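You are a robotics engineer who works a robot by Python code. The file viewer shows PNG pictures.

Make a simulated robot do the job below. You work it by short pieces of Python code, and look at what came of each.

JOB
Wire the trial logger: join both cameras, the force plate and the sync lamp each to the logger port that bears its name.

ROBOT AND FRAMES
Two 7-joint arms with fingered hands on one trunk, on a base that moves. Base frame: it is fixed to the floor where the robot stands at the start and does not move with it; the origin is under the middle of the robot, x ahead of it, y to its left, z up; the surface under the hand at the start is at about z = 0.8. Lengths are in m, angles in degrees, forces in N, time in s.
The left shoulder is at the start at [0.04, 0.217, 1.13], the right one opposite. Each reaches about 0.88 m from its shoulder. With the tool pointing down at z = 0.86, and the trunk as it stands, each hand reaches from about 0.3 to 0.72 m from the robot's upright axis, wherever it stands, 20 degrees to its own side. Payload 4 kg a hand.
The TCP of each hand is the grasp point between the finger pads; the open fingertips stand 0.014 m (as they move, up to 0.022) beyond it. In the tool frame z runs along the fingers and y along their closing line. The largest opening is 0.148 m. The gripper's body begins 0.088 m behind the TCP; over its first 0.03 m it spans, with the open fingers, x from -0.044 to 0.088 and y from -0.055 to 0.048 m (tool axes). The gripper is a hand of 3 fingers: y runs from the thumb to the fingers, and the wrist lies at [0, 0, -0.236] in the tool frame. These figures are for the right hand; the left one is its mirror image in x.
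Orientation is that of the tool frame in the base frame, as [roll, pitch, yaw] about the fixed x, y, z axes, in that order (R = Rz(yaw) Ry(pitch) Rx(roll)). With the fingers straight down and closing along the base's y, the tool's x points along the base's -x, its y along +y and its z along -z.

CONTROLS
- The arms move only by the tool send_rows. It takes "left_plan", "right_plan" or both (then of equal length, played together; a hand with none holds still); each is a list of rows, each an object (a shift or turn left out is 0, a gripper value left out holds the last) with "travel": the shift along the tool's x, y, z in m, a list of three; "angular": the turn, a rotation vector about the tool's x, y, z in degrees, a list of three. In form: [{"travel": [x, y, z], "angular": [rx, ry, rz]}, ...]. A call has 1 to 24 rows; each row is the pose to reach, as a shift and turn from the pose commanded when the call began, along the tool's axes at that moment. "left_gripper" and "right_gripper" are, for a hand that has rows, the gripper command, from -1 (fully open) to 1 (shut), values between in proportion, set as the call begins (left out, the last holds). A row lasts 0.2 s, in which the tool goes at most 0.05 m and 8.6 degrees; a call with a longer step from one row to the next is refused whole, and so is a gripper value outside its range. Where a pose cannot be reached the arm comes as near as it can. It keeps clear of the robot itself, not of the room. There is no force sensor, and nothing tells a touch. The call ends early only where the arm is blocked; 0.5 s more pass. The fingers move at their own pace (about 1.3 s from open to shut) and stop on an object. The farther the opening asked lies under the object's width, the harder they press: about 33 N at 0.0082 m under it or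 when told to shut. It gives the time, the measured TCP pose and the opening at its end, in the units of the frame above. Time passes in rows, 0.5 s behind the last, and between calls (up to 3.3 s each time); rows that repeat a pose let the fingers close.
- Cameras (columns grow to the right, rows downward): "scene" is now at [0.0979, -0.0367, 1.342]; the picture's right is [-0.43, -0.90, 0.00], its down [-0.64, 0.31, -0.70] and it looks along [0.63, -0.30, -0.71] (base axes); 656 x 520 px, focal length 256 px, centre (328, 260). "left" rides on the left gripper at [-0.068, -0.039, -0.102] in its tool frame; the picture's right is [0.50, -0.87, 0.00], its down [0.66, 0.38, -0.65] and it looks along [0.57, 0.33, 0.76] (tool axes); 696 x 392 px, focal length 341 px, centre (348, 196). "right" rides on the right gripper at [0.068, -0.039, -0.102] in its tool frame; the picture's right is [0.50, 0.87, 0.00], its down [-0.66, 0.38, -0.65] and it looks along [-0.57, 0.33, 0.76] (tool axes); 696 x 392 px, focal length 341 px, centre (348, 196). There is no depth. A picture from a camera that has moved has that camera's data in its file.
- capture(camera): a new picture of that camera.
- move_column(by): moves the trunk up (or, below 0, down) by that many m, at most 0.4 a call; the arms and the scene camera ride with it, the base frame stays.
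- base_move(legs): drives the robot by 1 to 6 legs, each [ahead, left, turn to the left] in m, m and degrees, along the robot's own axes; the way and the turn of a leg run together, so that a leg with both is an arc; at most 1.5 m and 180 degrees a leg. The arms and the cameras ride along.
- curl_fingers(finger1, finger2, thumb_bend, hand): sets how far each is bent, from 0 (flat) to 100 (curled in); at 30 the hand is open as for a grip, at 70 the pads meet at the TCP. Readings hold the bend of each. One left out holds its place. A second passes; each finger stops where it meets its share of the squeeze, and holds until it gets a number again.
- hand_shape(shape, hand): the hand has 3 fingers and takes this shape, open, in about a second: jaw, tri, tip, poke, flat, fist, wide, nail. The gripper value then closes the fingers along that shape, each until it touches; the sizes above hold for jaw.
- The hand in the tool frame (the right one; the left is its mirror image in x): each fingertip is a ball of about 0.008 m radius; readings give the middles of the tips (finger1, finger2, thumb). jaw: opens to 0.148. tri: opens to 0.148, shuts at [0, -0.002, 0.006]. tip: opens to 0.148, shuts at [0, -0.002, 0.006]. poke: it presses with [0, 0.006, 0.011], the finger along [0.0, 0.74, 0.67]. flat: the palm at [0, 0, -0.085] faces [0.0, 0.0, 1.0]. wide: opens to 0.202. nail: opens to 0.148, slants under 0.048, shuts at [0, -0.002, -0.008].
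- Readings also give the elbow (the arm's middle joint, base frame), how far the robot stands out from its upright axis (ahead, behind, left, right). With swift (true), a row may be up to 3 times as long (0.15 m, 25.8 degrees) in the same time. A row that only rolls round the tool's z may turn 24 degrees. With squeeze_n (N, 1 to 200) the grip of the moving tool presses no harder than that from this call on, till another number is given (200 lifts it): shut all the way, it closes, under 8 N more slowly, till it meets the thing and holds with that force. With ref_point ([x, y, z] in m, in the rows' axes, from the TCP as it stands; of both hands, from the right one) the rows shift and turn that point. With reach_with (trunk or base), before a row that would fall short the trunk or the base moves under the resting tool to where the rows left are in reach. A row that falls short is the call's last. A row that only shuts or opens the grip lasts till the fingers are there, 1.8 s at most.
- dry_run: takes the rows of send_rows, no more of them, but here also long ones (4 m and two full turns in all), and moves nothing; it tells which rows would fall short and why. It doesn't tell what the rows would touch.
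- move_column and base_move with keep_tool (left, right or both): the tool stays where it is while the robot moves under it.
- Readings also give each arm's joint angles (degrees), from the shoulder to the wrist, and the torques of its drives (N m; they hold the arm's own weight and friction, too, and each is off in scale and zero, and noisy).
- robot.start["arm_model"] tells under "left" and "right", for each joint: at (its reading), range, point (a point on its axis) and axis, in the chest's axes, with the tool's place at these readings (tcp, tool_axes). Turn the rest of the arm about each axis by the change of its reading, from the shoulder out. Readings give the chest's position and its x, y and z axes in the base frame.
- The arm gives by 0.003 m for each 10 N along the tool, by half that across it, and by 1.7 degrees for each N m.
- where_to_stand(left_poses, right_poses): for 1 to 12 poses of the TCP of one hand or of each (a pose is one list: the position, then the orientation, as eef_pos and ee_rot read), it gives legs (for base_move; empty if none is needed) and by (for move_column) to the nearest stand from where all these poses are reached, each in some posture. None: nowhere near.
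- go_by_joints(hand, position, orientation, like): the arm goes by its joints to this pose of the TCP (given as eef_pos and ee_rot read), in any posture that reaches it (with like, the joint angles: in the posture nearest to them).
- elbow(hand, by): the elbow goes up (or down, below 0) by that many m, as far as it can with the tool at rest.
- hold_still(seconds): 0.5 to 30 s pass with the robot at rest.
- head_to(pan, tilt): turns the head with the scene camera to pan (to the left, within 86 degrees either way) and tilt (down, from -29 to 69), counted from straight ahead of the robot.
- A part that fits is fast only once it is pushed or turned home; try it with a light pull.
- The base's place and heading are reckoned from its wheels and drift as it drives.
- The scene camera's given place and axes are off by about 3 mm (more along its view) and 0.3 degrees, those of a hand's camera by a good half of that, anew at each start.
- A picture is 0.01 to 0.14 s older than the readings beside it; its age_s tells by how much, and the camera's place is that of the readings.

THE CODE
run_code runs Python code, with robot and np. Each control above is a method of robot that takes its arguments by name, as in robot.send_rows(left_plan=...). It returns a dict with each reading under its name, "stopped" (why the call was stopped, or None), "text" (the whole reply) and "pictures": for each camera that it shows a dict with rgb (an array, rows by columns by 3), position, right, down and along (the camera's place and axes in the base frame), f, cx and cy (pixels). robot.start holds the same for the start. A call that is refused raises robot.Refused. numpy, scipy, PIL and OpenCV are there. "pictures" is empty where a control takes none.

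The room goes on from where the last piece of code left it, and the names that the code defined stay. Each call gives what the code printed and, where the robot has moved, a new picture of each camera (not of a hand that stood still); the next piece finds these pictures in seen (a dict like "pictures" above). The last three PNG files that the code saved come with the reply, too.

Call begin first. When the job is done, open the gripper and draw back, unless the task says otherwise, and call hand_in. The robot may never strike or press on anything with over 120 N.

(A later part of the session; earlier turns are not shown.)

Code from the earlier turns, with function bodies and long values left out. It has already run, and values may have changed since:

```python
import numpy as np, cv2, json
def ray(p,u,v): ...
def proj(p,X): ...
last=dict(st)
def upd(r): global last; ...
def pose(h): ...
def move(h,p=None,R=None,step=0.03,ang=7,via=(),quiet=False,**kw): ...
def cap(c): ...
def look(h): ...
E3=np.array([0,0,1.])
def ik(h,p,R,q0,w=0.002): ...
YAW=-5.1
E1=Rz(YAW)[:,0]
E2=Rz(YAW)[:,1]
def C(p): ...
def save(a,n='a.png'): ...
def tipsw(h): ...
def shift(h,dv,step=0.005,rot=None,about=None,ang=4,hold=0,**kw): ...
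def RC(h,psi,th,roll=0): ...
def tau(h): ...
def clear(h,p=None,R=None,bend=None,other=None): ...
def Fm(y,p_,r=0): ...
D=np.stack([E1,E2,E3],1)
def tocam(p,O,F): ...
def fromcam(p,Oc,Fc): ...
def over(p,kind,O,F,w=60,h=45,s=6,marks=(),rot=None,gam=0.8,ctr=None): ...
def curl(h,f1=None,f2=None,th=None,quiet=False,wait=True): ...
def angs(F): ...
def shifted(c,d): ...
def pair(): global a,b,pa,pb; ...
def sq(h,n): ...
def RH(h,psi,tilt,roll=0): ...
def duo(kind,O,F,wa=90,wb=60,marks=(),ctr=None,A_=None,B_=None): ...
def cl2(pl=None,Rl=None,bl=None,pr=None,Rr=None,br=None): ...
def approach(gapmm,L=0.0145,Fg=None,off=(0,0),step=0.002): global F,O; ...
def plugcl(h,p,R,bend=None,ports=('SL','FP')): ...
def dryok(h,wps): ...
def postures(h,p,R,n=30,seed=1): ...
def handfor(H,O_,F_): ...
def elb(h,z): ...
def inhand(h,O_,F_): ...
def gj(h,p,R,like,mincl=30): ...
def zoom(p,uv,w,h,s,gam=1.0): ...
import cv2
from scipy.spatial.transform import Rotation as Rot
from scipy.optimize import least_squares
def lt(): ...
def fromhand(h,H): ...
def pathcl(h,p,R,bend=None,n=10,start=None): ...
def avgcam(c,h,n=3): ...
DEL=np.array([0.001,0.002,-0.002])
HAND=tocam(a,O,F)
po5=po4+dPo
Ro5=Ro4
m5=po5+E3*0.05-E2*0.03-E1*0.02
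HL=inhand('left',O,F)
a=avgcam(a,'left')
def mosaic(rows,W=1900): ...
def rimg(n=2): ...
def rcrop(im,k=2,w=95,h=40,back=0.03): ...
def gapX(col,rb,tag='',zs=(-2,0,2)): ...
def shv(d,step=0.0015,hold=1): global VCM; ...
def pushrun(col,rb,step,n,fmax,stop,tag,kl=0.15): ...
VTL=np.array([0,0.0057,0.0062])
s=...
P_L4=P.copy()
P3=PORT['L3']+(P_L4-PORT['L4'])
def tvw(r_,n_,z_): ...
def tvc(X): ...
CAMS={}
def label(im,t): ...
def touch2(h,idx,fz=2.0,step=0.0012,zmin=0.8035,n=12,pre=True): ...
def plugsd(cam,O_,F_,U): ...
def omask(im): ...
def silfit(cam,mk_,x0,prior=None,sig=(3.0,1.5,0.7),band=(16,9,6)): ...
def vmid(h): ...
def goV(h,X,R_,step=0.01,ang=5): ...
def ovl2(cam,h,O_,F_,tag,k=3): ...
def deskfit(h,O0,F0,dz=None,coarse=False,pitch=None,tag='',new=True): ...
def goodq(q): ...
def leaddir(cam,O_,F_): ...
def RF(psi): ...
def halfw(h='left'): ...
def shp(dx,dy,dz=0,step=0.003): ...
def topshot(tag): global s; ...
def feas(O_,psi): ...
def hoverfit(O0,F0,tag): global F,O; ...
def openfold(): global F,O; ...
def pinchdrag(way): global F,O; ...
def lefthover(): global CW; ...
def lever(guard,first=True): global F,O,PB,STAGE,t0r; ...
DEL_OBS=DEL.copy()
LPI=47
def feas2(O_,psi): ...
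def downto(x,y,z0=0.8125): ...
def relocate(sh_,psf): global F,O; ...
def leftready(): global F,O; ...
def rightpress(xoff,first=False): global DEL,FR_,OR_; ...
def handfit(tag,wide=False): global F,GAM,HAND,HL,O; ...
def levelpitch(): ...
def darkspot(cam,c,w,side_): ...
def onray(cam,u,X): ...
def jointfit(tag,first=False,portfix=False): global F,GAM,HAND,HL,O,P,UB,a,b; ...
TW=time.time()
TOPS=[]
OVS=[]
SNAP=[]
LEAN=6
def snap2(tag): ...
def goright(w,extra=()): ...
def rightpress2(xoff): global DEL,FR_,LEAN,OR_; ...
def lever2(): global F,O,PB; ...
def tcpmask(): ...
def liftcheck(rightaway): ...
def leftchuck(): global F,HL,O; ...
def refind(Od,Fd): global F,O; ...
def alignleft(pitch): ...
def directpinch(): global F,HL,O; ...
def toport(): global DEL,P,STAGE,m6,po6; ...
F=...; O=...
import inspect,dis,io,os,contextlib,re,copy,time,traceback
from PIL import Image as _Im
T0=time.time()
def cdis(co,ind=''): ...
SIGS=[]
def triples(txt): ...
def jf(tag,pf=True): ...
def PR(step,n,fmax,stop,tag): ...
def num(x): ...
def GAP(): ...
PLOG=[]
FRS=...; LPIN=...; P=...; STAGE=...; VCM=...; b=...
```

View /workdir/runs/start0/pics/9408_right.png

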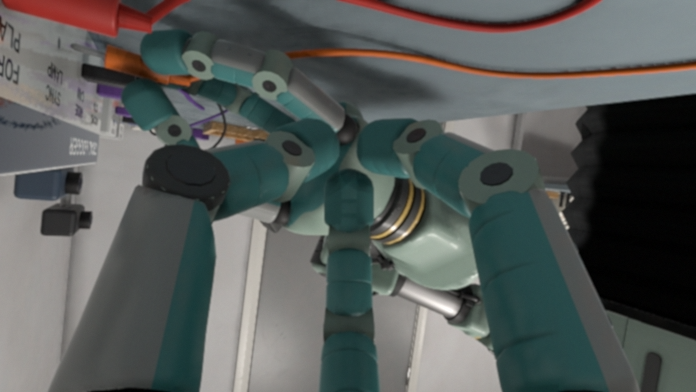

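View /workdir/runs/start0/pics/9420_right.png

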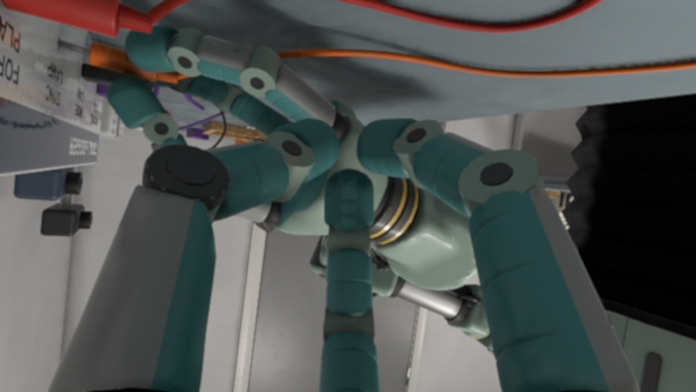

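View /workdir/runs/start0/pics/9430_right.png

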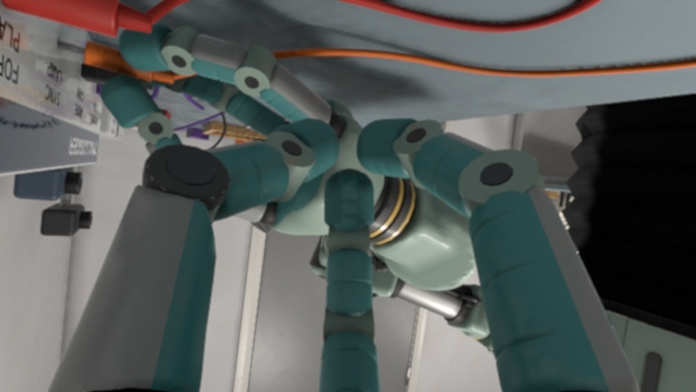

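View /workdir/runs/start0/pics/9429_left.png

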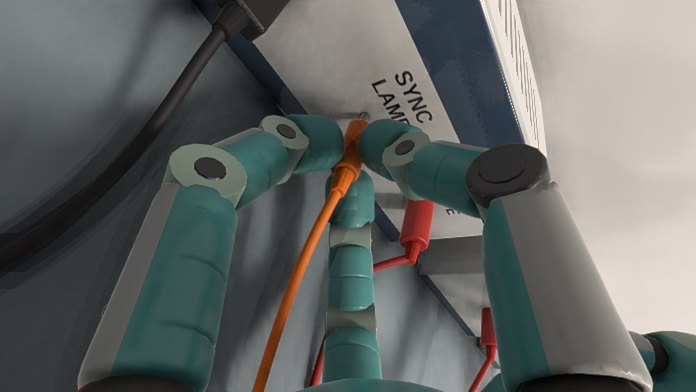

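View /workdir/runs/start0/pics/9404_left.png

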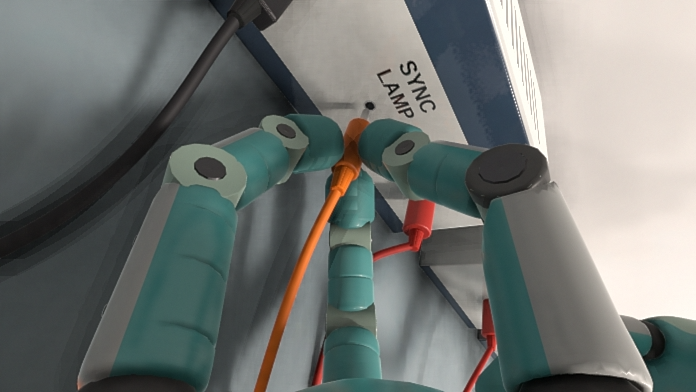

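View /workdir/runs/start0/pics/9434_right.png

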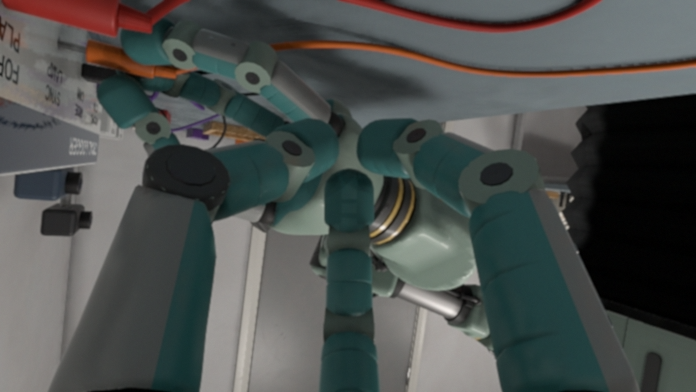

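View /workdir/runs/start0/pics/9438_right.png

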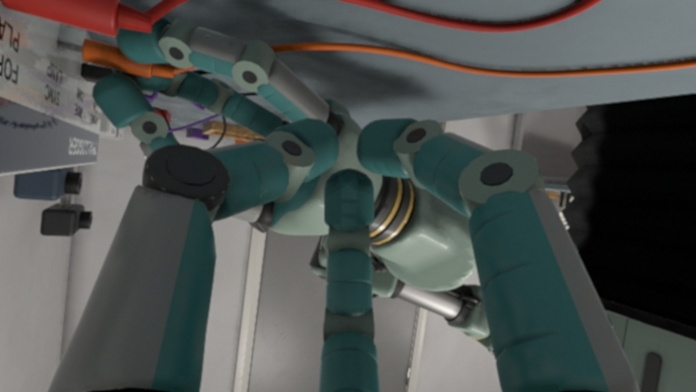

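View /workdir/runs/start0/pics/9440_right.png

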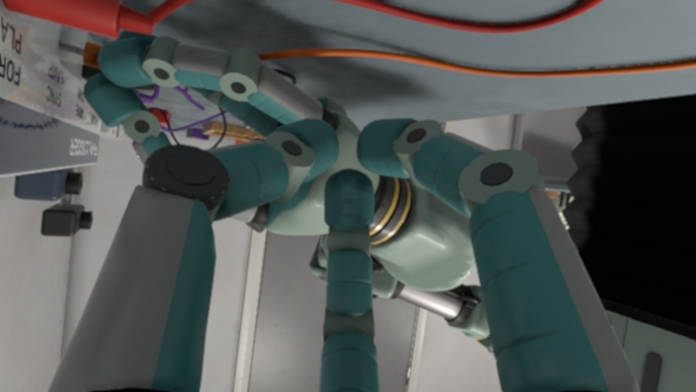

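View /workdir/runs/start0/pics/9444_right.png

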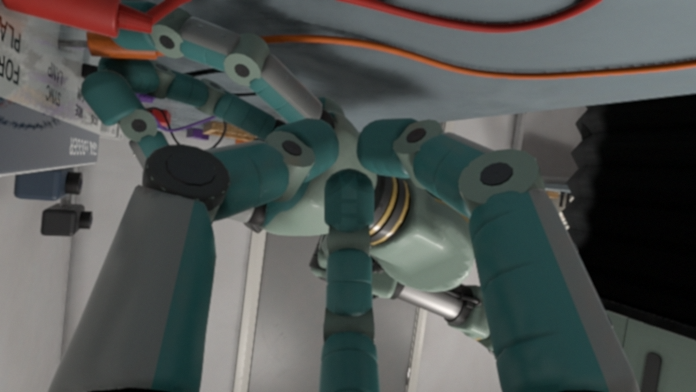

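View /workdir/runs/start0/pics/9464_right.png

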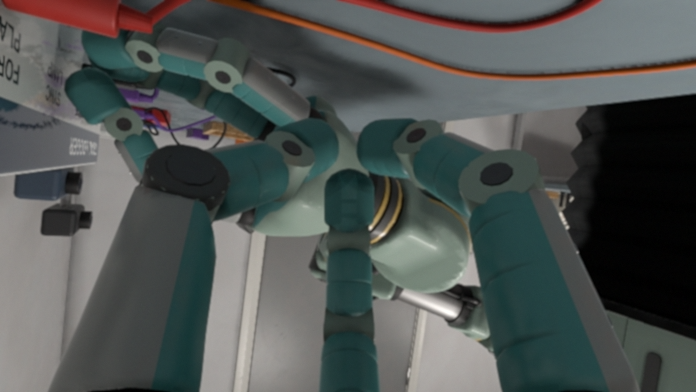

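View /workdir/runs/start0/pics/9436_right.png

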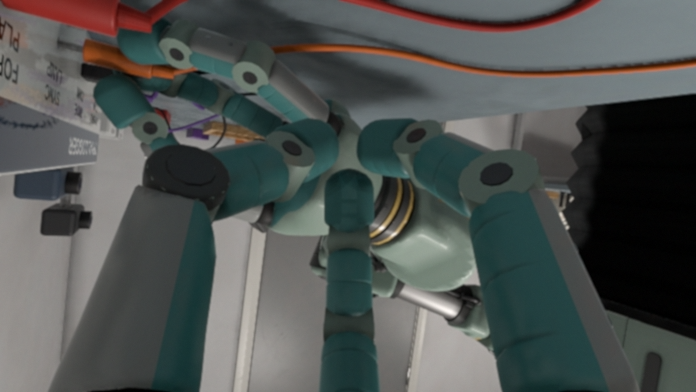

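View /workdir/runs/start0/pics/9442_right.png

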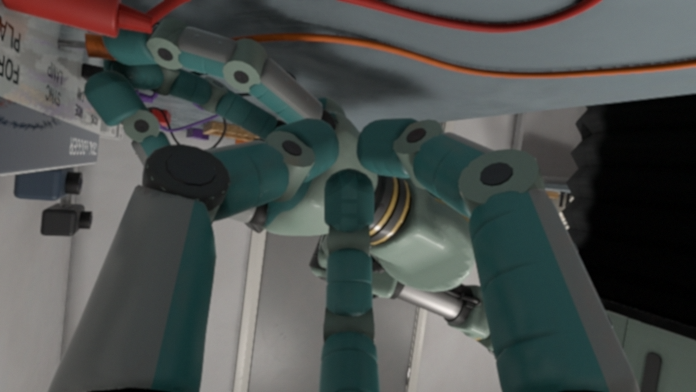

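View /workdir/runs/start0/pics/9446_right.png

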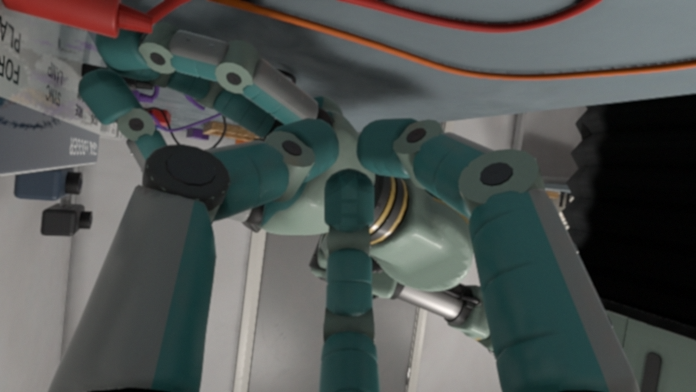

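View /workdir/runs/start0/pics/9464_left.json

```text
     1	{"position": [0.5883, -0.1646, 0.9182], "right": [0.2157, -0.5394, 0.8139], "down": [-0.8184, -0.5545, -0.1506], "along": [0.5326, -0.6336, -0.5611], "f": 341.2, "cx": 348.0, "cy": 196.0, "age_s": 0.046}
```

View /workdir/runs/start0/pics/9464_right.json

```text
     1	{"position": [0.6265, -0.4518, 0.8842], "right": [-0.9001, -0.4166, -0.1279], "down": [-0.0979, -0.0929, 0.9908], "along": [-0.4246, 0.9044, 0.0429], "f": 341.2, "cx": 348.0, "cy": 196.0, "age_s": 0.028}
```

View /workdir/runs/start0/c.png

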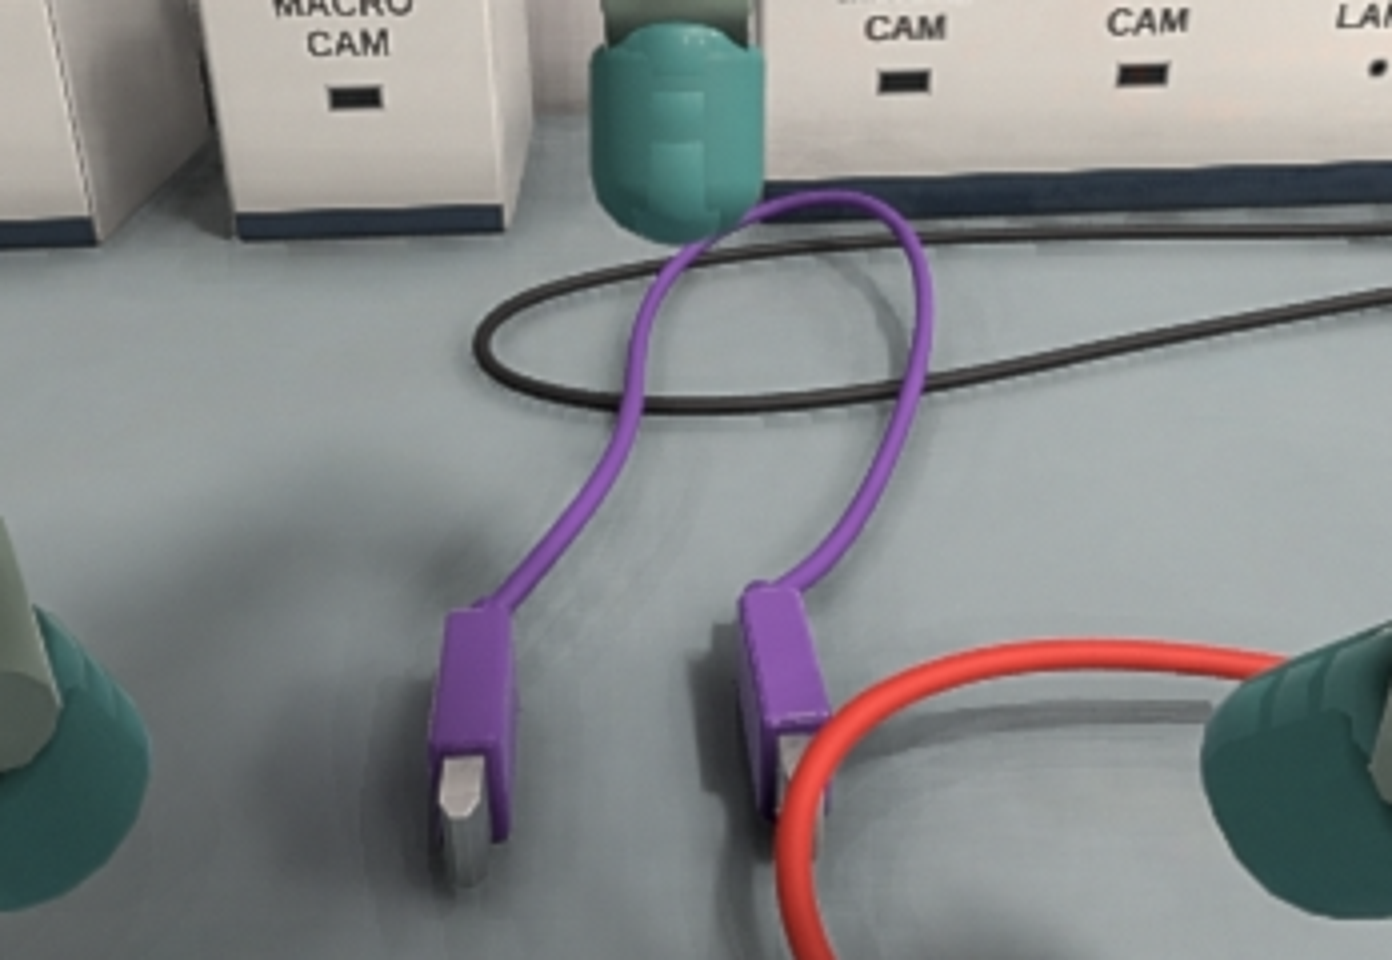

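View /workdir/runs/start0/b.png

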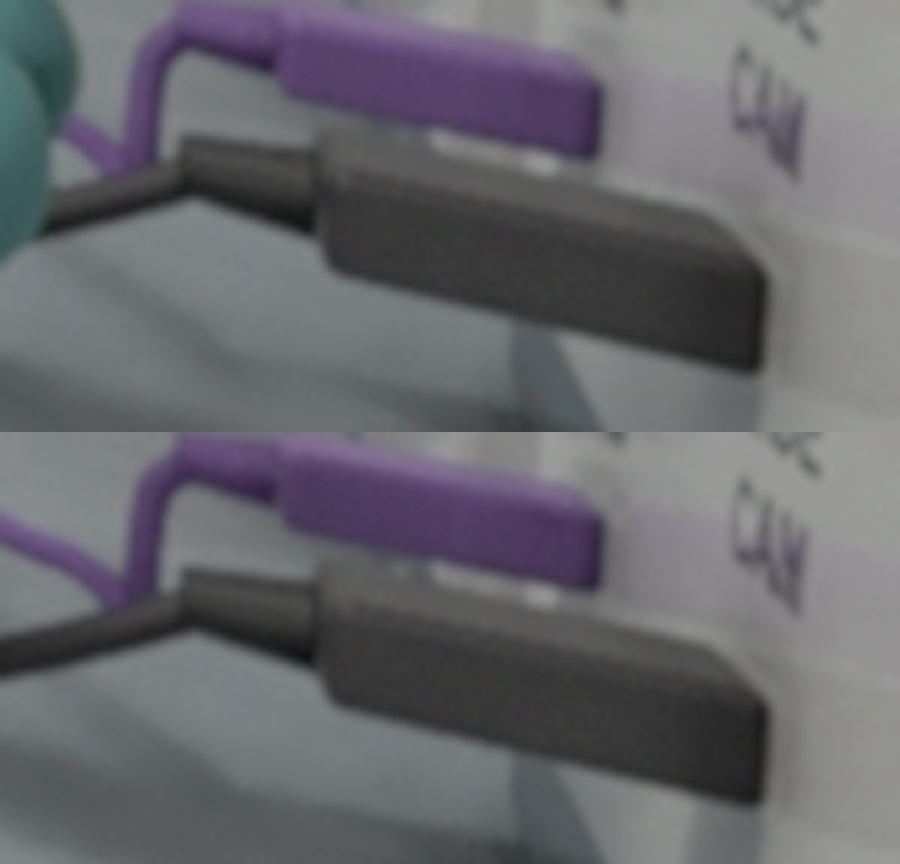

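```python
import linecache,pickle
T0=time.time()
os.makedirs('notes',exist_ok=True)
try:
    fn0=pushrun.__code__.co_filename; print('piece file name:',fn0,'| this one:',PR.__code__.co_filename)
    pat=re.compile('^'+re.sub(r'\d+',r'(\\d+)',re.escape(fn0))+'$')
    mine=[(k,v) for k,v in globals().items() if inspect.isfunction(v) and pat.match(v.__code__.co_filename)]
    no=lambda f:int(re.findall(r'\d+',f)[-1]) if re.findall(r'\d+',f) else 0
    SRC={}
    for k,v in mine:
        try: SRC[k]=(no(v.__code__.co_filename),inspect.getsource(v))
        except Exception: pass
    shown=set(s.split('(')[0] for s in SIGS)
    def closure(roots):
        seen_=[];st=list(roots)
        while st:
            k=st.pop(0)
            if k in seen_ or k not in SRC: continue
            seen_.append(k); st+= [w for w in re.findall(r'[A-Za-z_]\w*',SRC[k][1]) if w in SRC]
        return seen_
    need=closure(['pinchdrag','openfold','scene_plug','findplug','refind','alignleft','downto','deskfit','lever2','leftchuck','directpinch','toport','handfit','topshot','rfit','rlook','pushrun'])
    def dump(names,stem):
        i=0;buf='';files=[]
        for k in names:
            t='# %s (piece %d)\n%s\n'%(k,SRC[k][0],SRC[k][1].rstrip())
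            if len(buf)+len(t)>13500 and buf: open('notes/%s%d.txt'%(stem,i),'w').write(buf);i+=1;buf=''
            buf+=t
        if buf: open('notes/%s%d.txt'%(stem,i),'w').write(buf);i+=1
        print(stem,i,'files',len(names),'functions')
    dump([k for k in need if k not in shown],'need'); dump(sorted([k for k in SRC if k not in need and k not in shown],key=lambda k:-SRC[k][0]),'rest')
    idx_=[]
    for n in range(1,1002):
        f=re.sub(r'\d+(?!.*\d)',str(n),fn0); t=''.join(linecache.getlines(f))
        if t:
            open('notes/p%d.txt'%n,'w').write(t)
            tags=[w for w in('pinchdrag','openfold','lever','leftchuck','directpinch','toport','pushrun','tailz','gapX','jointfit','findplug','refind') if w+'(' in t or w+'2(' in t]
            if n>700 and tags: idx_.append('%d(%d):%s'%(n,len(t),','.join(tags)))
    open('notes/index.txt','w').write('\n'.join(idx_))
    G_=[];PK={}
    used=set(w for k in need for w in re.findall(r'[A-Za-z_]\w*',SRC[k][1]))|{'po6','Ro5','m6','PORT','P3','P_L4'}
    for k,v in list(globals().items()):
        if k.startswith('_') or callable(v) or inspect.ismodule(v) or k=='robot': continue
        try:
            pk=pickle.dumps(v)
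            if len(pk)<20000:
                PK[k]=v
                if k in used and len(k)>1 or k in('P','D','O','F'): G_.append('%s = %s'%(k,re.sub(r'\s+',' ',repr(v))[:(900 if k in('last','PORT') else 170)]))
        except Exception: pass
    open('notes/globals.txt','w').write('\n'.join(G_)); pickle.dump((PK,SRC),open('notes/state.pkl','wb'))
except Exception: print(traceback.format_exc()[-900:])
try:
    save(mosaic([FRS[i:i+5] for i in range(0,min(len(FRS),20),5)]),'fail_frames.png')
except Exception: print(traceback.format_exc()[-300:])
try:
    shv([-14,0,4],step=0.004); VA=C(look('left')); save(zoom(VA,(320,190),110,110,4,gam=0.8),'va.png')
    shv([-30,0,10],step=0.008); VB=C(look('left')); save(zoom(VB,(330,150),110,110,4,gam=0.8),'vb.png')
    p_,R_=pose('right'); w=[(m6,Ro5),(m6+E3*0.07-E1*0.02-E2*0.04,Ro5)]
    print('right path',pathcl('right',*w[0]),pathcl('right',*w[1],start=w[0]))
    if dryok('right',w): move('right',*w[-1],via=w[:-1],step=0.012,ang=5)
    shv([0,0,40],step=0.012); VC=C(look('left')); save(zoom(VC,(290,170),130,130,3,gam=0.8),'vc.png')
    p_,R_=pose('left'); tg=p_-E1*0.01+E3*0.05+E2*0.11; print('left path',pathcl('left',tg,R_))
    if dryok('left',[(tg,R_)]): move('left',tg,R_,step=0.02)
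    TOPS=[]; topshot('now'); save(TOPS[-1],'top.png')
    save(zoom(s,(290,270),160,90,5,gam=0.85),'scene_zoom.png')
except Exception: print(traceback.format_exc()[-900:])
print('E1', E1, 'P', P, 'left', pose('left')[0], last['left_joint angles'], last['left_bend'], 'right', pose('right')[0], last['right_joint angles'], last['right_bend'], 'wall', round(time.time()-T0))
```

```text
piece file name: code991 | this one: code996
need 3 files 113 functions
rest 6 files 217 functions
right path {'desk': 58, 'FP': 13, 'other': 44} {'desk': 107, 'FP': 52, 'other': 83, 'bulb': 92}
right at [ 0.5272 -0.4038  1.0031] err mm [-1.  -1.9  0.3] deg [-0.1  0.1  0.4] q [88.8, 27.6, -77.9, 63.7, -79.4, 106.8, 0.4]
left path {'desk': 77, 'L1': 48, 'other': 127}
left at [ 0.624  -0.1285  0.951 ] err mm [ 1.1 -0.5  0.4] deg [0. 0. 0.] q [83.8, 52.5, -98.5, 126.3, 30.8, -85.5, -62.8]
E1 [ 0.996  -0.0889 -0.    ] P [ 0.6861 -0.2416  0.8409] left [ 0.624  -0.1285  0.951 ] [83.8, 52.5, -98.5, 126.3, 30.8, -85.5, -62.8] [68.0, 68.0, 68.0] right [ 0.5274 -0.4023  1.0043] [88.8, 27.5, -77.9, 63.6, -79.4, 106.9, 0.5] [68.0, 68.0, 67.0] wall 29
at 4521 s; pictures: scene, right, left, vc.png, top.png, scene_zoom.png
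```

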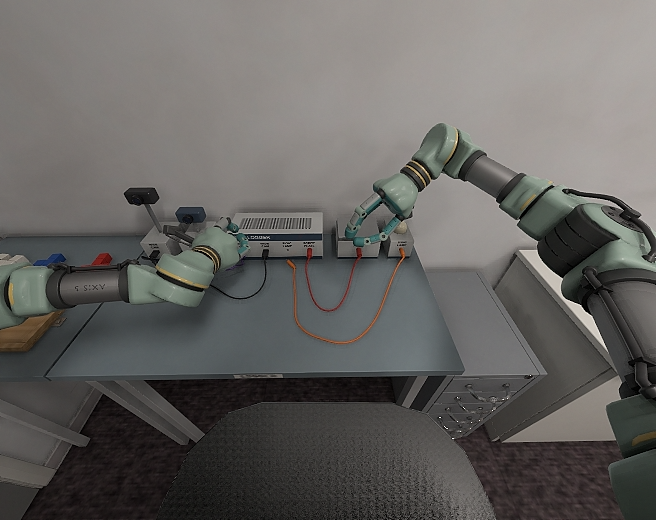

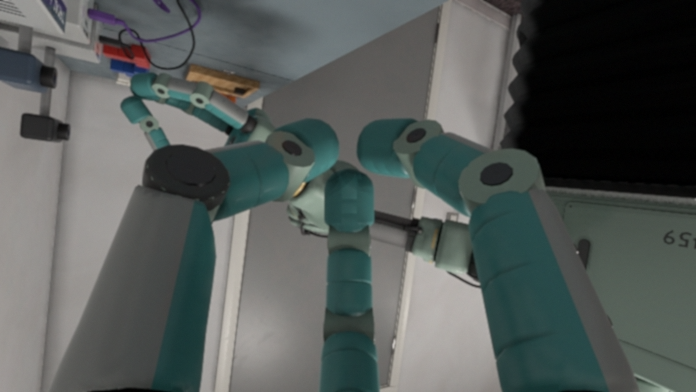

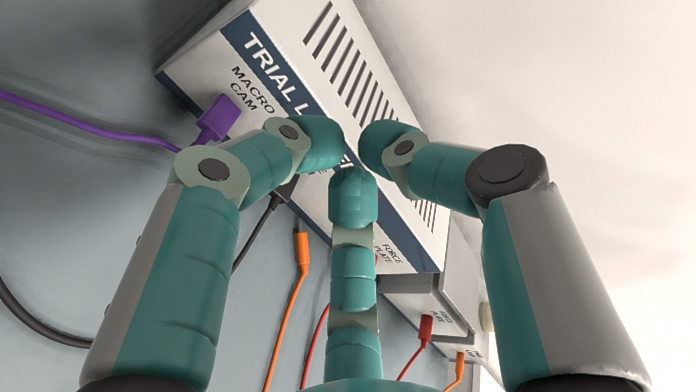

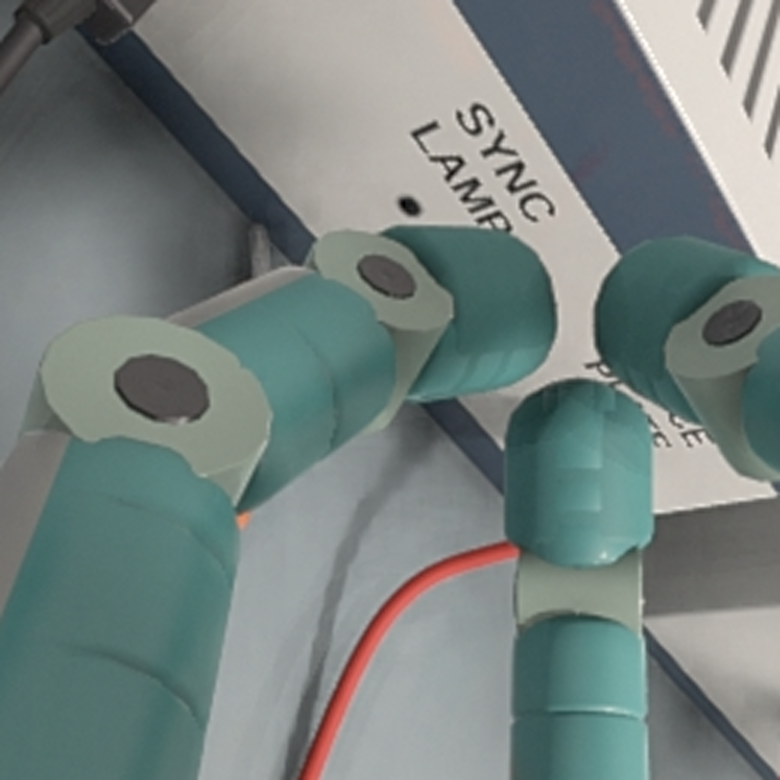

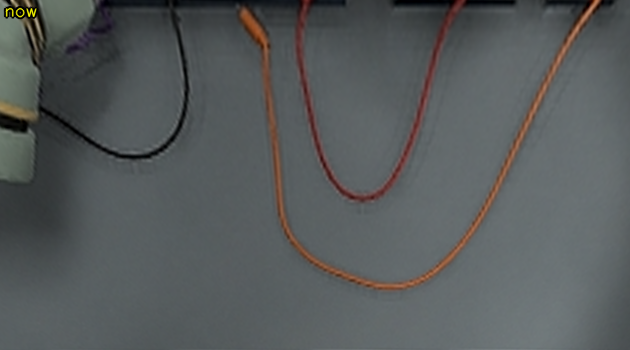

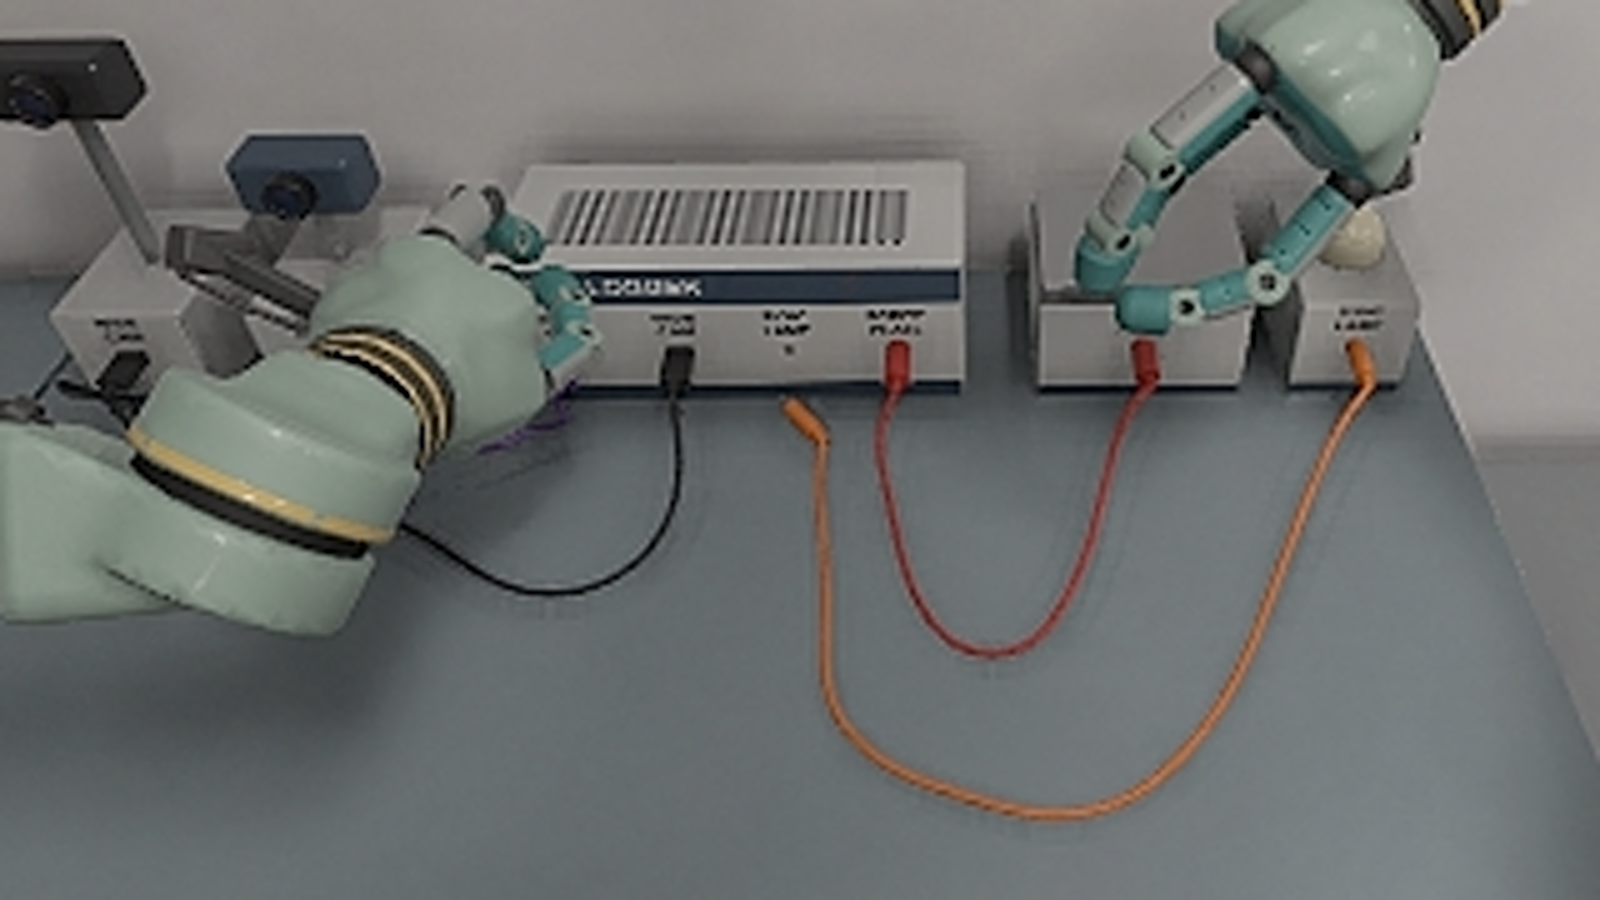

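View /workdir/runs/start0/notes/need0.txt

```text
     1	# pinchdrag (piece 993)
     2	def pinchdrag(way):
     3	    global O,F
     4	    way=list(way)
     5	    for att in range(3):
     6	        curl('left',64.3,64.3,None,quiet=True);goV('left',O-F[:,0]*0.007+E3*0.013,RF(angs(F)[0]),step=0.005)
     7	        O,F,q=deskfit('left',O,F,tag='over');assert q[0]>0.7
     8	        downto(-7.5,0.5);sq('left',8);curl('left',69.5,69.5,None,quiet=True);print('  pinch w %.1f'%halfw())
     9	        Vc=tvc(O-F[:,0]*0.010);pc=angs(F)[0]
    10	        while way and halfw()>9.3:
    11	            r_,n_,ps=way[0]
    12	            if len(way)>1 and r_<Vc[0]-25: way.pop(0);continue
    13	            d=np.array([r_,n_])-Vc;shift('left',(-E2*d[0]-E1*d[1])*1e-3,step=0.005,rot=[0,0,ps-pc],about=vmid('left'),ang=4);Vc=np.array([r_,n_],float);pc=ps
    14	            print('  drag',way[0],'w %.1f'%halfw())
    15	            if halfw()>9.3: way.pop(0)
    16	        F=Fm(pc,0);O=np.r_[vmid('left')[:2],0.8063]+F[:,0]*0.010
    17	        if not way:
    18	            cam=C(look('left'));th=leaddir(cam,O,F);OVS.append(ovl2(cam,'left',O,F,'dragged %s'%th));print('  lead',th)
    19	            if th is not None and abs(th)<142:
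    20	                for dp in(14,8,0):
    21	                    p2=pc+(dp if th<0 else -dp);F2=Fm(p2,0);O2=O-F[:,0]*0.038+F2[:,0]*0.058;fe=feas(O2,p2)
    22	                    if min(fe[:2])>4:
    23	                        d=(O2-F2[:,0]*0.01)-(O-F[:,0]*0.01);d[2]=0;shift('left',d,step=0.004,rot=[0,0,p2-pc],about=vmid('left'),ang=3);O,F=O2,F2;print('  adjusted',p2);break
    24	        curl('left',63,63,None,quiet=True);shp(0,0,22,0.005)
    25	        if not way: return hoverfit(O,F,'laid')
    26	        hoverfit(O-F[:,0]*0.02,F,'lost')
    27	    raise RuntimeError('drag failed')
    28	# openfold (piece 993)
    29	def openfold():
    30	    global O,F
    31	    th=hoverfit(O,F,'start')
    32	    for k,dist in enumerate((46,26,16)):
    33	        if th is not None and abs(th)>=46: break
    34	        if k==0: downto(27,-8+halfw());shp(-7,-3);shp(-11,0.5)
    35	        else: downto(10,-12.5+halfw());dist+=3
    36	        shp(-3,dist);shp(1,-5);shp(0,0,20,0.005)
    37	        th=hoverfit(O+F[:,1]*(dist-6)*1e-3,Fm(angs(F)[0]+14,0),'push%d'%k)
    38	    assert th is not None and abs(th)>=38
    39	# scene_plug (piece 992)
    40	def scene_plug(Xp,wa=70,wb=100,tag=''):
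    41	    global s
    42	    s=cap('scene');O_,F_,sc_=findplug(s,Xp,wa,wb)
    43	    im=label(rectv(s,tvw(-30,30,0),175,315,1.0,0.803)[0],tag+' %.2f'%sc_)
    44	    for t_ in(0,-0.028):
    45	        c=tvc(O_+F_[:,0]*t_);cv2.circle(im,(int(c[0]+345),int(c[1]+145)),3,(0,255,0),1)
    46	    TOPS.append(im);return O_,F_,sc_
    47	# findplug (piece 991)
    48	def findplug(cam,X0,wa=60,wb=60,ppm=1.0,z=0.8065,yaws=range(-180,180,6)):
    49	    im,X=rectv(cam,X0,wa,wb,ppm,z);m=oness(im);k=int(34*ppm);ii,jj=np.mgrid[-k:k+1,-k:k+1];e1=-ii/ppm;e2=-jj/ppm;best=(-9,)
    50	    for y in yaws:
    51	        c,s_=np.cos(np.radians(y)),np.sin(np.radians(y));x=e1*c+e2*s_-14;l=np.abs(-e1*s_+e2*c)
    52	        K=1.0*((x>-28)&(x<0)&(l<5.2))+0.7*((x>-38)&(x<=-28)&(l<2.5))-0.5*((x>-28)&(x<0)&(l>8.5)&(l<12))-1.0*((x>3)&(x<16)&(l<5))
    53	        S=cv2.filter2D(m,-1,(K/(28*10.4*ppm*ppm)).astype(np.float32),borderType=cv2.BORDER_CONSTANT);i,j=np.unravel_index(S.argmax(),S.shape)
    54	        if S[i,j]>best[0]: best=(float(S[i,j]),X[i,j],y)
    55	    F_=Fm(best[2],0);return best[1]+F_[:,0]*0.014,F_,best[0]
    56	# refind (piece 995)
    57	def refind(Od,Fd):
    58	    global O,F
    59	    curl('left',62,62,58,quiet=True);goV('left',np.r_[Od[:2],0.8063]-Fd[:,0]*0.02+E3*0.022,RH('left',angs(Fd)[0],LPI),step=0.005)
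    60	    O,F,q=deskfit('left',Od,Fd,coarse=True,tag='refind');assert q[0]>0.75 and q[2]>280
    61	    th=leaddir(CAMS['left'],O,F);print('   at',np.round(tvc(O)),'lead',th);curl('left',63,63,None,quiet=True)
    62	# alignleft (piece 995)
    63	def alignleft(pitch):
    64	    R_=RH('left',angs(F)[0],pitch);rv=Rot.from_matrix(R_@pose('left')[1].T).as_rotvec(degrees=True)
    65	    if np.linalg.norm(rv)>2.5: shift('left',[0,0,0],rot=rv,about=vmid('left'),ang=3)
    66	# downto (piece 994)
    67	def downto(x,y,z0=0.8125):
    68	    d=O+F[:,0]*x*1e-3+F[:,1]*y*1e-3-vmid('left');d[2]=0;shift('left',d,step=0.004)
    69	    if vmid('left')[2]>z0+0.001: shift('left',[0,0,z0-vmid('left')[2]],step=0.004)
    70	    touch2('left',[0,1],fz=2.4,step=0.0011,zmin=0.8025);shift('left',[0,0,0.0008])
    71	# deskfit (piece 992)
    72	def deskfit(h,O0,F0,dz=None,coarse=False,pitch=None,tag='',new=True):
    73	    if new: CAMS[h]=C(look(h))
    74	    cam=CAMS[h];z_=0.8063 if dz is None else vmid(h)[2]-dz;y0=angs(F0)[0];O0=np.r_[O0[:2],z_]
    75	    if coarse:
    76	        O0,F0,sc_=findplug(cam,O0-F0[:,0]*0.014,55,55,ppm=1.5,z=z_,yaws=np.arange(y0-24,y0+25,4));y0=angs(F0)[0]
    77	    mk_=lambda x:(O0+np.r_[x[:2]*1e-3,0],Fm(y0+x[2],0 if pitch is None else x[3]))
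    78	    x,q=silfit(cam,mk_,np.zeros(3) if pitch is None else np.array([0,0,0,pitch],float));O_,F_=mk_(x)
    79	    print(' ',h[0],tag,'yp',np.round(angs(F_)[:2],1),'V',np.round((vmid(h)-O_)@F_*1e3,1),q);OVS.append(ovl2(cam,h,O_,F_,h+' '+tag))
    80	    return O_,F_,q
    81	# lever2 (piece 995)
    82	def lever2():
    83	    global O,F,PB
    84	    for att,xo in enumerate((9.7,8.0)):
    85	        if att:
    86	            shift('right',E3*0.014+Fm(angs(F)[0],0)[:,0]*0.014,step=0.003);O,F,q=deskfit('left',O,Fm(angs(F)[0],0),dz=0.0031,coarse=True,tag='again')
    87	        _,Fb_,q=deskfit('left',O,F,dz=0.0031,pitch=0,tag='base',new=False);PB=float(np.clip(angs(Fb_)[1],-3,3));OVS.pop()
    88	        t0r,fz_=rightpress2(xo);O,F,q=deskfit('left',O,F,dz=0.0031,pitch=-8,tag='press')
    89	        if angs(F)[1]-PB>-11:
    90	            sq('right',20);curl('right',75.5,75.5,None);shift('right',[0,0,-0.0012]);snap2('press2');O,F,q=deskfit('left',O,F,dz=0.0031,pitch=-8,tag='press2')
    91	        if angs(F)[1]-PB<-7.5: return True
    92	    shift('right',E3*0.014+Fm(angs(F)[0],0)[:,0]*0.016,step=0.003);shift('right',-E2*0.07-E1*0.01+E3*0.07,step=0.015);F=Fm(angs(F)[0],0);return False
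    93	# leftchuck (piece 995)
    94	def leftchuck():
    95	    global O,F,HL
    96	    Fh=Fm(angs(F)[0],0);dpsi=angs(F)[0]-(np.degrees(np.arctan2(pose('left')[1][1,2],pose('left')[1][0,2]))-YAW)
    97	    d=O-F[:,0]*0.0235-vmid('left')-Fh[:,0]*0.002;d[2]=0;shift('left',d,step=0.002,rot=[0,0,float(np.clip(dpsi,-10,10))],about=vmid('left'),ang=2)
    98	    curl('left',65.2,65.2,None,quiet=True);O,F,q=deskfit('left',O,F,dz=0.0044,pitch=angs(F)[1],tag='near')
    99	    d=(O-F[:,0]*0.0235-vmid('left'))@Fh*1e3;shp(np.clip(d[0]-0.7,-2.5,2.5),np.clip(d[1],-2,2),0,0.0015)
   100	    curl('left',65.9,65.9,None,quiet=True);touch2('left',[0,1],fz=2.4,step=0.0009,n=7,pre=False);snap2('down')
   101	    sq('left',8);curl('left',67.4,67.4,None,quiet=True);snap2('67.4');curl('left',68.4,68.4,None,quiet=True);upd(robot.hold_still(seconds=2));snap2('68.4')
   102	    shift('right',[0,0,0.0009]);shift('left',[0,0,0.0035],step=0.0015,rot=-9*Fh[:,1],about=vmid('left'),ang=1.5,hold=3);snap2('raised')
   103	    F=Fm(angs(F)[0],-24);O=vmid('left')+F[:,2]*0.005+F[:,0]*0.023;HL=inhand('left',O,F);handfit('cradle',True)
   104	    curl('left',None,None,67,quiet=True);curl('left',None,None,68.4,quiet=True);lt();snap2('thumb')
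   105	    shift('right',E3*0.007+Fh[:,0]*0.004,step=0.002);shift('right',E3*0.008+Fh[:,0]*0.015,step=0.004);snap2('let go')
   106	    return liftcheck(True)
   107	# directpinch (piece 995)
   108	def directpinch():
   109	    global O,F,HL
   110	    shp(0,0,4);alignleft(44);curl('left',64.4,64.4,63,quiet=True);O,F,q=deskfit('left',O,F,coarse=True,tag='direct')
   111	    downto(-20,0);shift('left',[0,0,-0.0006]);sq('left',9);curl('left',69.2,69.2,None,quiet=True);snap2('pinch')
   112	    touch2('left',[0,1],fz=9,step=0.0008,n=6,pre=False,zmin=0.802);snap2('seated')
   113	    O=vmid('left')+F[:,0]*0.018-E3*0.0015;HL=inhand('left',O,F);shift('left',[0,0,0.003],step=0.001)
   114	    r_=liftcheck(False)
   115	    if r_!='lost': curl('left',None,None,66,quiet=True)
   116	    return r_
   117	# handfit (piece 994)
   118	def handfit(tag,wide=False):
   119	    global O,F,HL,HAND,GAM
   120	    cam=CAMS['left']=C(look('left'));O0,F0=fromhand('left',HL);T=tipsw('left');y0,p0=angs(F0)[:2];best=None
   121	    for dp in((0,-12,12) if wide else (0,)):
   122	        O1=O0-F0[:,0]*0.02+Fm(y0,p0+dp)[:,0]*0.02
   123	        mk_=lambda x:(O1+x[:3]*1e-3,Fm(y0+x[3],p0+dp+x[4]))
   124	        def prior(x):
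   125	            O_,F_=mk_(x);L=(T-O_)@F_*1e3;return np.r_[4*(np.hypot(L[:2,1],L[:2,2])-12.2),0.05*x[:3],0.04*x[3:]]
   126	        x,q=silfit(cam,mk_,np.zeros(5),prior=prior,sig=(4.5,1.8,0.7),band=(22,10,6));sc=q[0]-1.5*q[1]-0.01*np.abs(prior(x)[:2]).sum()+q[2]*5e-5
   127	        if best is None or sc>best[0]: best=(sc,*mk_(x),q)
   128	    _,O,F,q=best;HL=inhand('left',O,F);HAND=tocam(cam,O,F);GAM=float(np.degrees(np.arcsin(-pose('left')[1][2,2]))+angs(F)[1]);L=(T-O)@F*1e3
   129	    print('  h',tag,'yp',np.round(angs(F)[:2]),'gam %.0f'%GAM,np.round(L).astype(int).tolist(),q);OVS.append(ovl2(cam,'left',O,F,tag))
   130	    return bool(q[0]>0.8 and q[1]<0.25 and q[2]>220 and -30<L[:2,0].mean()<-8 and np.abs(np.hypot(L[:2,1],L[:2,2])-12.2).max()<3.5)
   131	# rfit (piece 987)
   132	def rfit(port,pts,lines=(),L=0.03,wd=0.15,keep=0.05,ka=0.05):
   133	    global O,F,P,b,DEL,HAND,HL
   134	    a0=angs(F);O0=O.copy()
   135	    S=[dpx(*t[:2]) for t in port];U=[(dpx(*t[:2]),np.array([t[2],0,0])*1e-3,t[3] if len(t)>3 else 1) for t in pts];Ls=[dpx(*t[:2]) for t in lines]
   136	    def res(x):
   137	        cs={'a':a,'b':shifted(b,x[:3]*1e-3)};P_=P+x[3:6]*1e-3;O_=O0+x[6:9]*1e-3;F_=Fm(x[9],x[10],0);r=[]
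   138	        for (c,u) in S: r.append(proj(cs[c],P_)-u)
   139	        for (c,u),X,w_ in U: r.append(w_*(proj(cs[c],O_+F_@X)-u))
   140	        for (c,u) in Ls: r.append([1.5*ld(cs[c],O_,F_[:,0],u)])
   141	        r+=[x[:3]*wd,x[3:6]*0.05,x[6:9]*keep,(x[9:]-a0[:2])*ka];return np.concatenate(r)
   142	    s_=least_squares(res,np.r_[np.zeros(9),a0[:2]]);x=s_.x
   143	    DEL=DEL+x[:3]*1e-3;b=shifted(b,x[:3]*1e-3);P=P+x[3:6]*1e-3;O=O0+x[6:9]*1e-3;F=Fm(x[9],x[10],0);HAND=tocam(a,O,F);HL=inhand('left',O,F)
   144	    print('res',np.round(s_.fun[:-11],1),'\nd',np.round(x[:3],1),'dP',np.round(x[3:6]@D,1),'dO',np.round(x[6:9]@D,1),'yp',np.round(x[9:],1),'tip rel port',np.round((O+F[:,0]*L-P)@D*1e3,1))
   145	    print('left tips',np.round((tipsw('left')-O)@F*1e3,1).tolist())
   146	# rlook (piece 989)
   147	def rlook(kind='R',wa=60,wb=60,back=0.014):
   148	    global a,b,O,F
   149	    a=avgcam(C(look('left')),'left',2); b=avgcam(b,'right',2); O,F=fromcam(a,*HAND); duo(kind,O,F,wa=wa,wb=wb,marks=[P],ctr=P-E1*back)
   150	# goV (piece 992)
   151	def goV(h,X,R_,step=0.01,ang=5):
   152	    cv_=np.mean(last[h+'_fingertips'][:2],0);return move(h,X-R_@cv_,R_,step=step,ang=ang,quiet=True)
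   153	# RF (piece 993)
   154	def RF(psi): return RH('left',psi+180,76)
   155	# angs (piece 82)
   156	def angs(F):
   157	    e=Rot.from_matrix(Rz(-YAW)@F).as_euler('ZYX',degrees=True);return np.array([e[0],-e[1],e[2]])
   158	# over (piece 70)
   159	def over(p,kind,O,F,w=60,h=45,s=6,marks=(),rot=None,gam=0.8,ctr=None):
   160	    c=proj(p,np.array(O)-F[:,0]*0.004 if ctr is None else ctr);u,v=int(round(c[0])),int(round(c[1]))
   161	    im=np.ascontiguousarray(zoom(p,(u,v),w,h,s,gam=gam)).copy()
   162	    l,h_=np.percentile(im,[0.5,99.5]);im=np.clip((im.astype(float)-l*0.7)/(h_-l*0.7)*250,0,255).astype(np.uint8)
   163	    f=lambda X:((proj(p,X)-[u-w,v-h])*s-.5)
   164	    if kind:
   165	        for P_ in parts(kind):
   166	            hull=cv2.convexHull(f(P_@F.T+O).astype(np.float32))
   167	            cv2.polylines(im,[np.round(hull*16).astype(np.int32)],True,(0,255,0),1,cv2.LINE_AA,4)
   168	    for M in marks:
   169	        cv2.drawMarker(im,tuple(int(round(x)) for x in f(np.array(M))),(255,255,0),cv2.MARKER_CROSS,12,1)
   170	    if rot is None: rot=p['down'][2]>0.7
   171	    return im[::-1,::-1].copy() if rot else im
   172	# f (piece 459)
   173	def px(cam,ctr,x,y,w,s):
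   174	    c_=proj(cam,ctr); u_,v_=int(round(c_[0])),int(round(c_[1])); h_=int(360/s)
   175	    return np.array([(x+0.5)/s+u_-w,(y+0.5)/s+v_-h_])
   176	# tvc (piece 992)
   177	def tvc(X): return np.array([-(X-X0T)@E2,-(X-X0T)@E1])*1e3
   178	# Fm (piece 47)
   179	def Fm(y,p_,r=0): return Rz(YAW+y)@Ry(-p_)@Rx(r)
   180	# leaddir (piece 993)
   181	def leaddir(cam,O_,F_):
   182	    T=O_-F_[:,0]*0.038;im,X=rectv(cam,T,50,50,1.0,0.8045);m=omask(im)[0]>0.5;L=(X-T)@Fm(angs(F_)[0],0)*1e3;x,y=L[...,0],L[...,1];r=np.hypot(x,y)
   183	    k=m&(r>14)&(r<42)&~((x>0)&(np.abs(y)<10.5))
   184	    if k.sum()<25: return None
   185	    th=np.degrees(np.arctan2(y[k],x[k]));cand=np.arange(-180,180,4.0)
   186	    c=cand[int(np.argmax([(np.abs((th-c+180)%360-180)<10).sum() for c in cand]))];d=(th-c+180)%360-180
   187	    return round(float((c+d[np.abs(d)<14].mean()+180)%360-180))
   188	# ovl2 (piece 992)
   189	def ovl2(cam,h,O_,F_,tag,k=3): return label(over(cam,'O',O_,F_,w=79,h=70,s=k,rot=False,marks=tipsw(h),ctr=O_-F_[:,0]*0.013),tag)
   190	# feas (piece 993)
   191	def feas(O_,psi):
   192	    F_=Fm(psi,0);R1=RH('left',psi,42);W=(O_-F_[:,0]*0.027-R1@np.array([0,0.012,0.006]),R1)
   193	    w=carrywps(O_,psi)[::-1]+[W];q=np.array([92,32,-110,118,45,-92,-45.]);ml=999
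   194	    for A,B in zip(w[:-1],w[1:]):
   195	        for k in(0.34,0.67,1):
   196	            q,e,m=ik('left',*lerp(*A,*B,k),q);ml=min(ml,m if e<0.03 else -99)
   197	    qr,e,m=ik('right',O_+F_[:,0]*0.02+E3*0.01,RC('right',psi+180,50),np.array([73,16,-81,61,-83,82,-101.]))
   198	    return ml,(min(m,qr[3]-14) if e<0.03 else -99),q,qr
   199	# shp (piece 993)
   200	def shp(dx,dy,dz=0,step=0.003): return shift('left',Fm(angs(F)[0],0)@np.array([dx,dy,dz],float)*1e-3,step=step)
   201	# hoverfit (piece 993)
   202	def hoverfit(O0,F0,tag):
   203	    global O,F
   204	    goV('left',np.r_[O0[:2],0.8063]-F0[:,0]*0.008+E3*0.024,RF(angs(F0)[0]),step=0.008)
   205	    O,F,q=deskfit('left',O0,F0,coarse=True,tag=tag);assert q[0]>0.7 and q[2]>280
   206	    th=leaddir(CAMS['left'],O,F);print('   at',np.round(tvc(O)),'lead',th);return th
   207	# push (piece 49)
   208	def push(h,dist,step,fmax,t0,lat_=(0,0)):
   209	    done=0
   210	    while done<dist-1e-6:
   211	        s=min(step,dist-done);shift(h,E1*s+E2*lat_[0]+E3*lat_[1],step=0.0015);lat_=(0,0);done+=s
   212	        F_=force(h,t0);print('  cmd %.1f'%(done*1e3),'mid',np.round((mid(h)-P)@D*1e3,1),'F',np.round(F_,1))
   213	        if np.linalg.norm(F_)>fmax or last.get('stopped'): break
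   214	    return done
   215	
```

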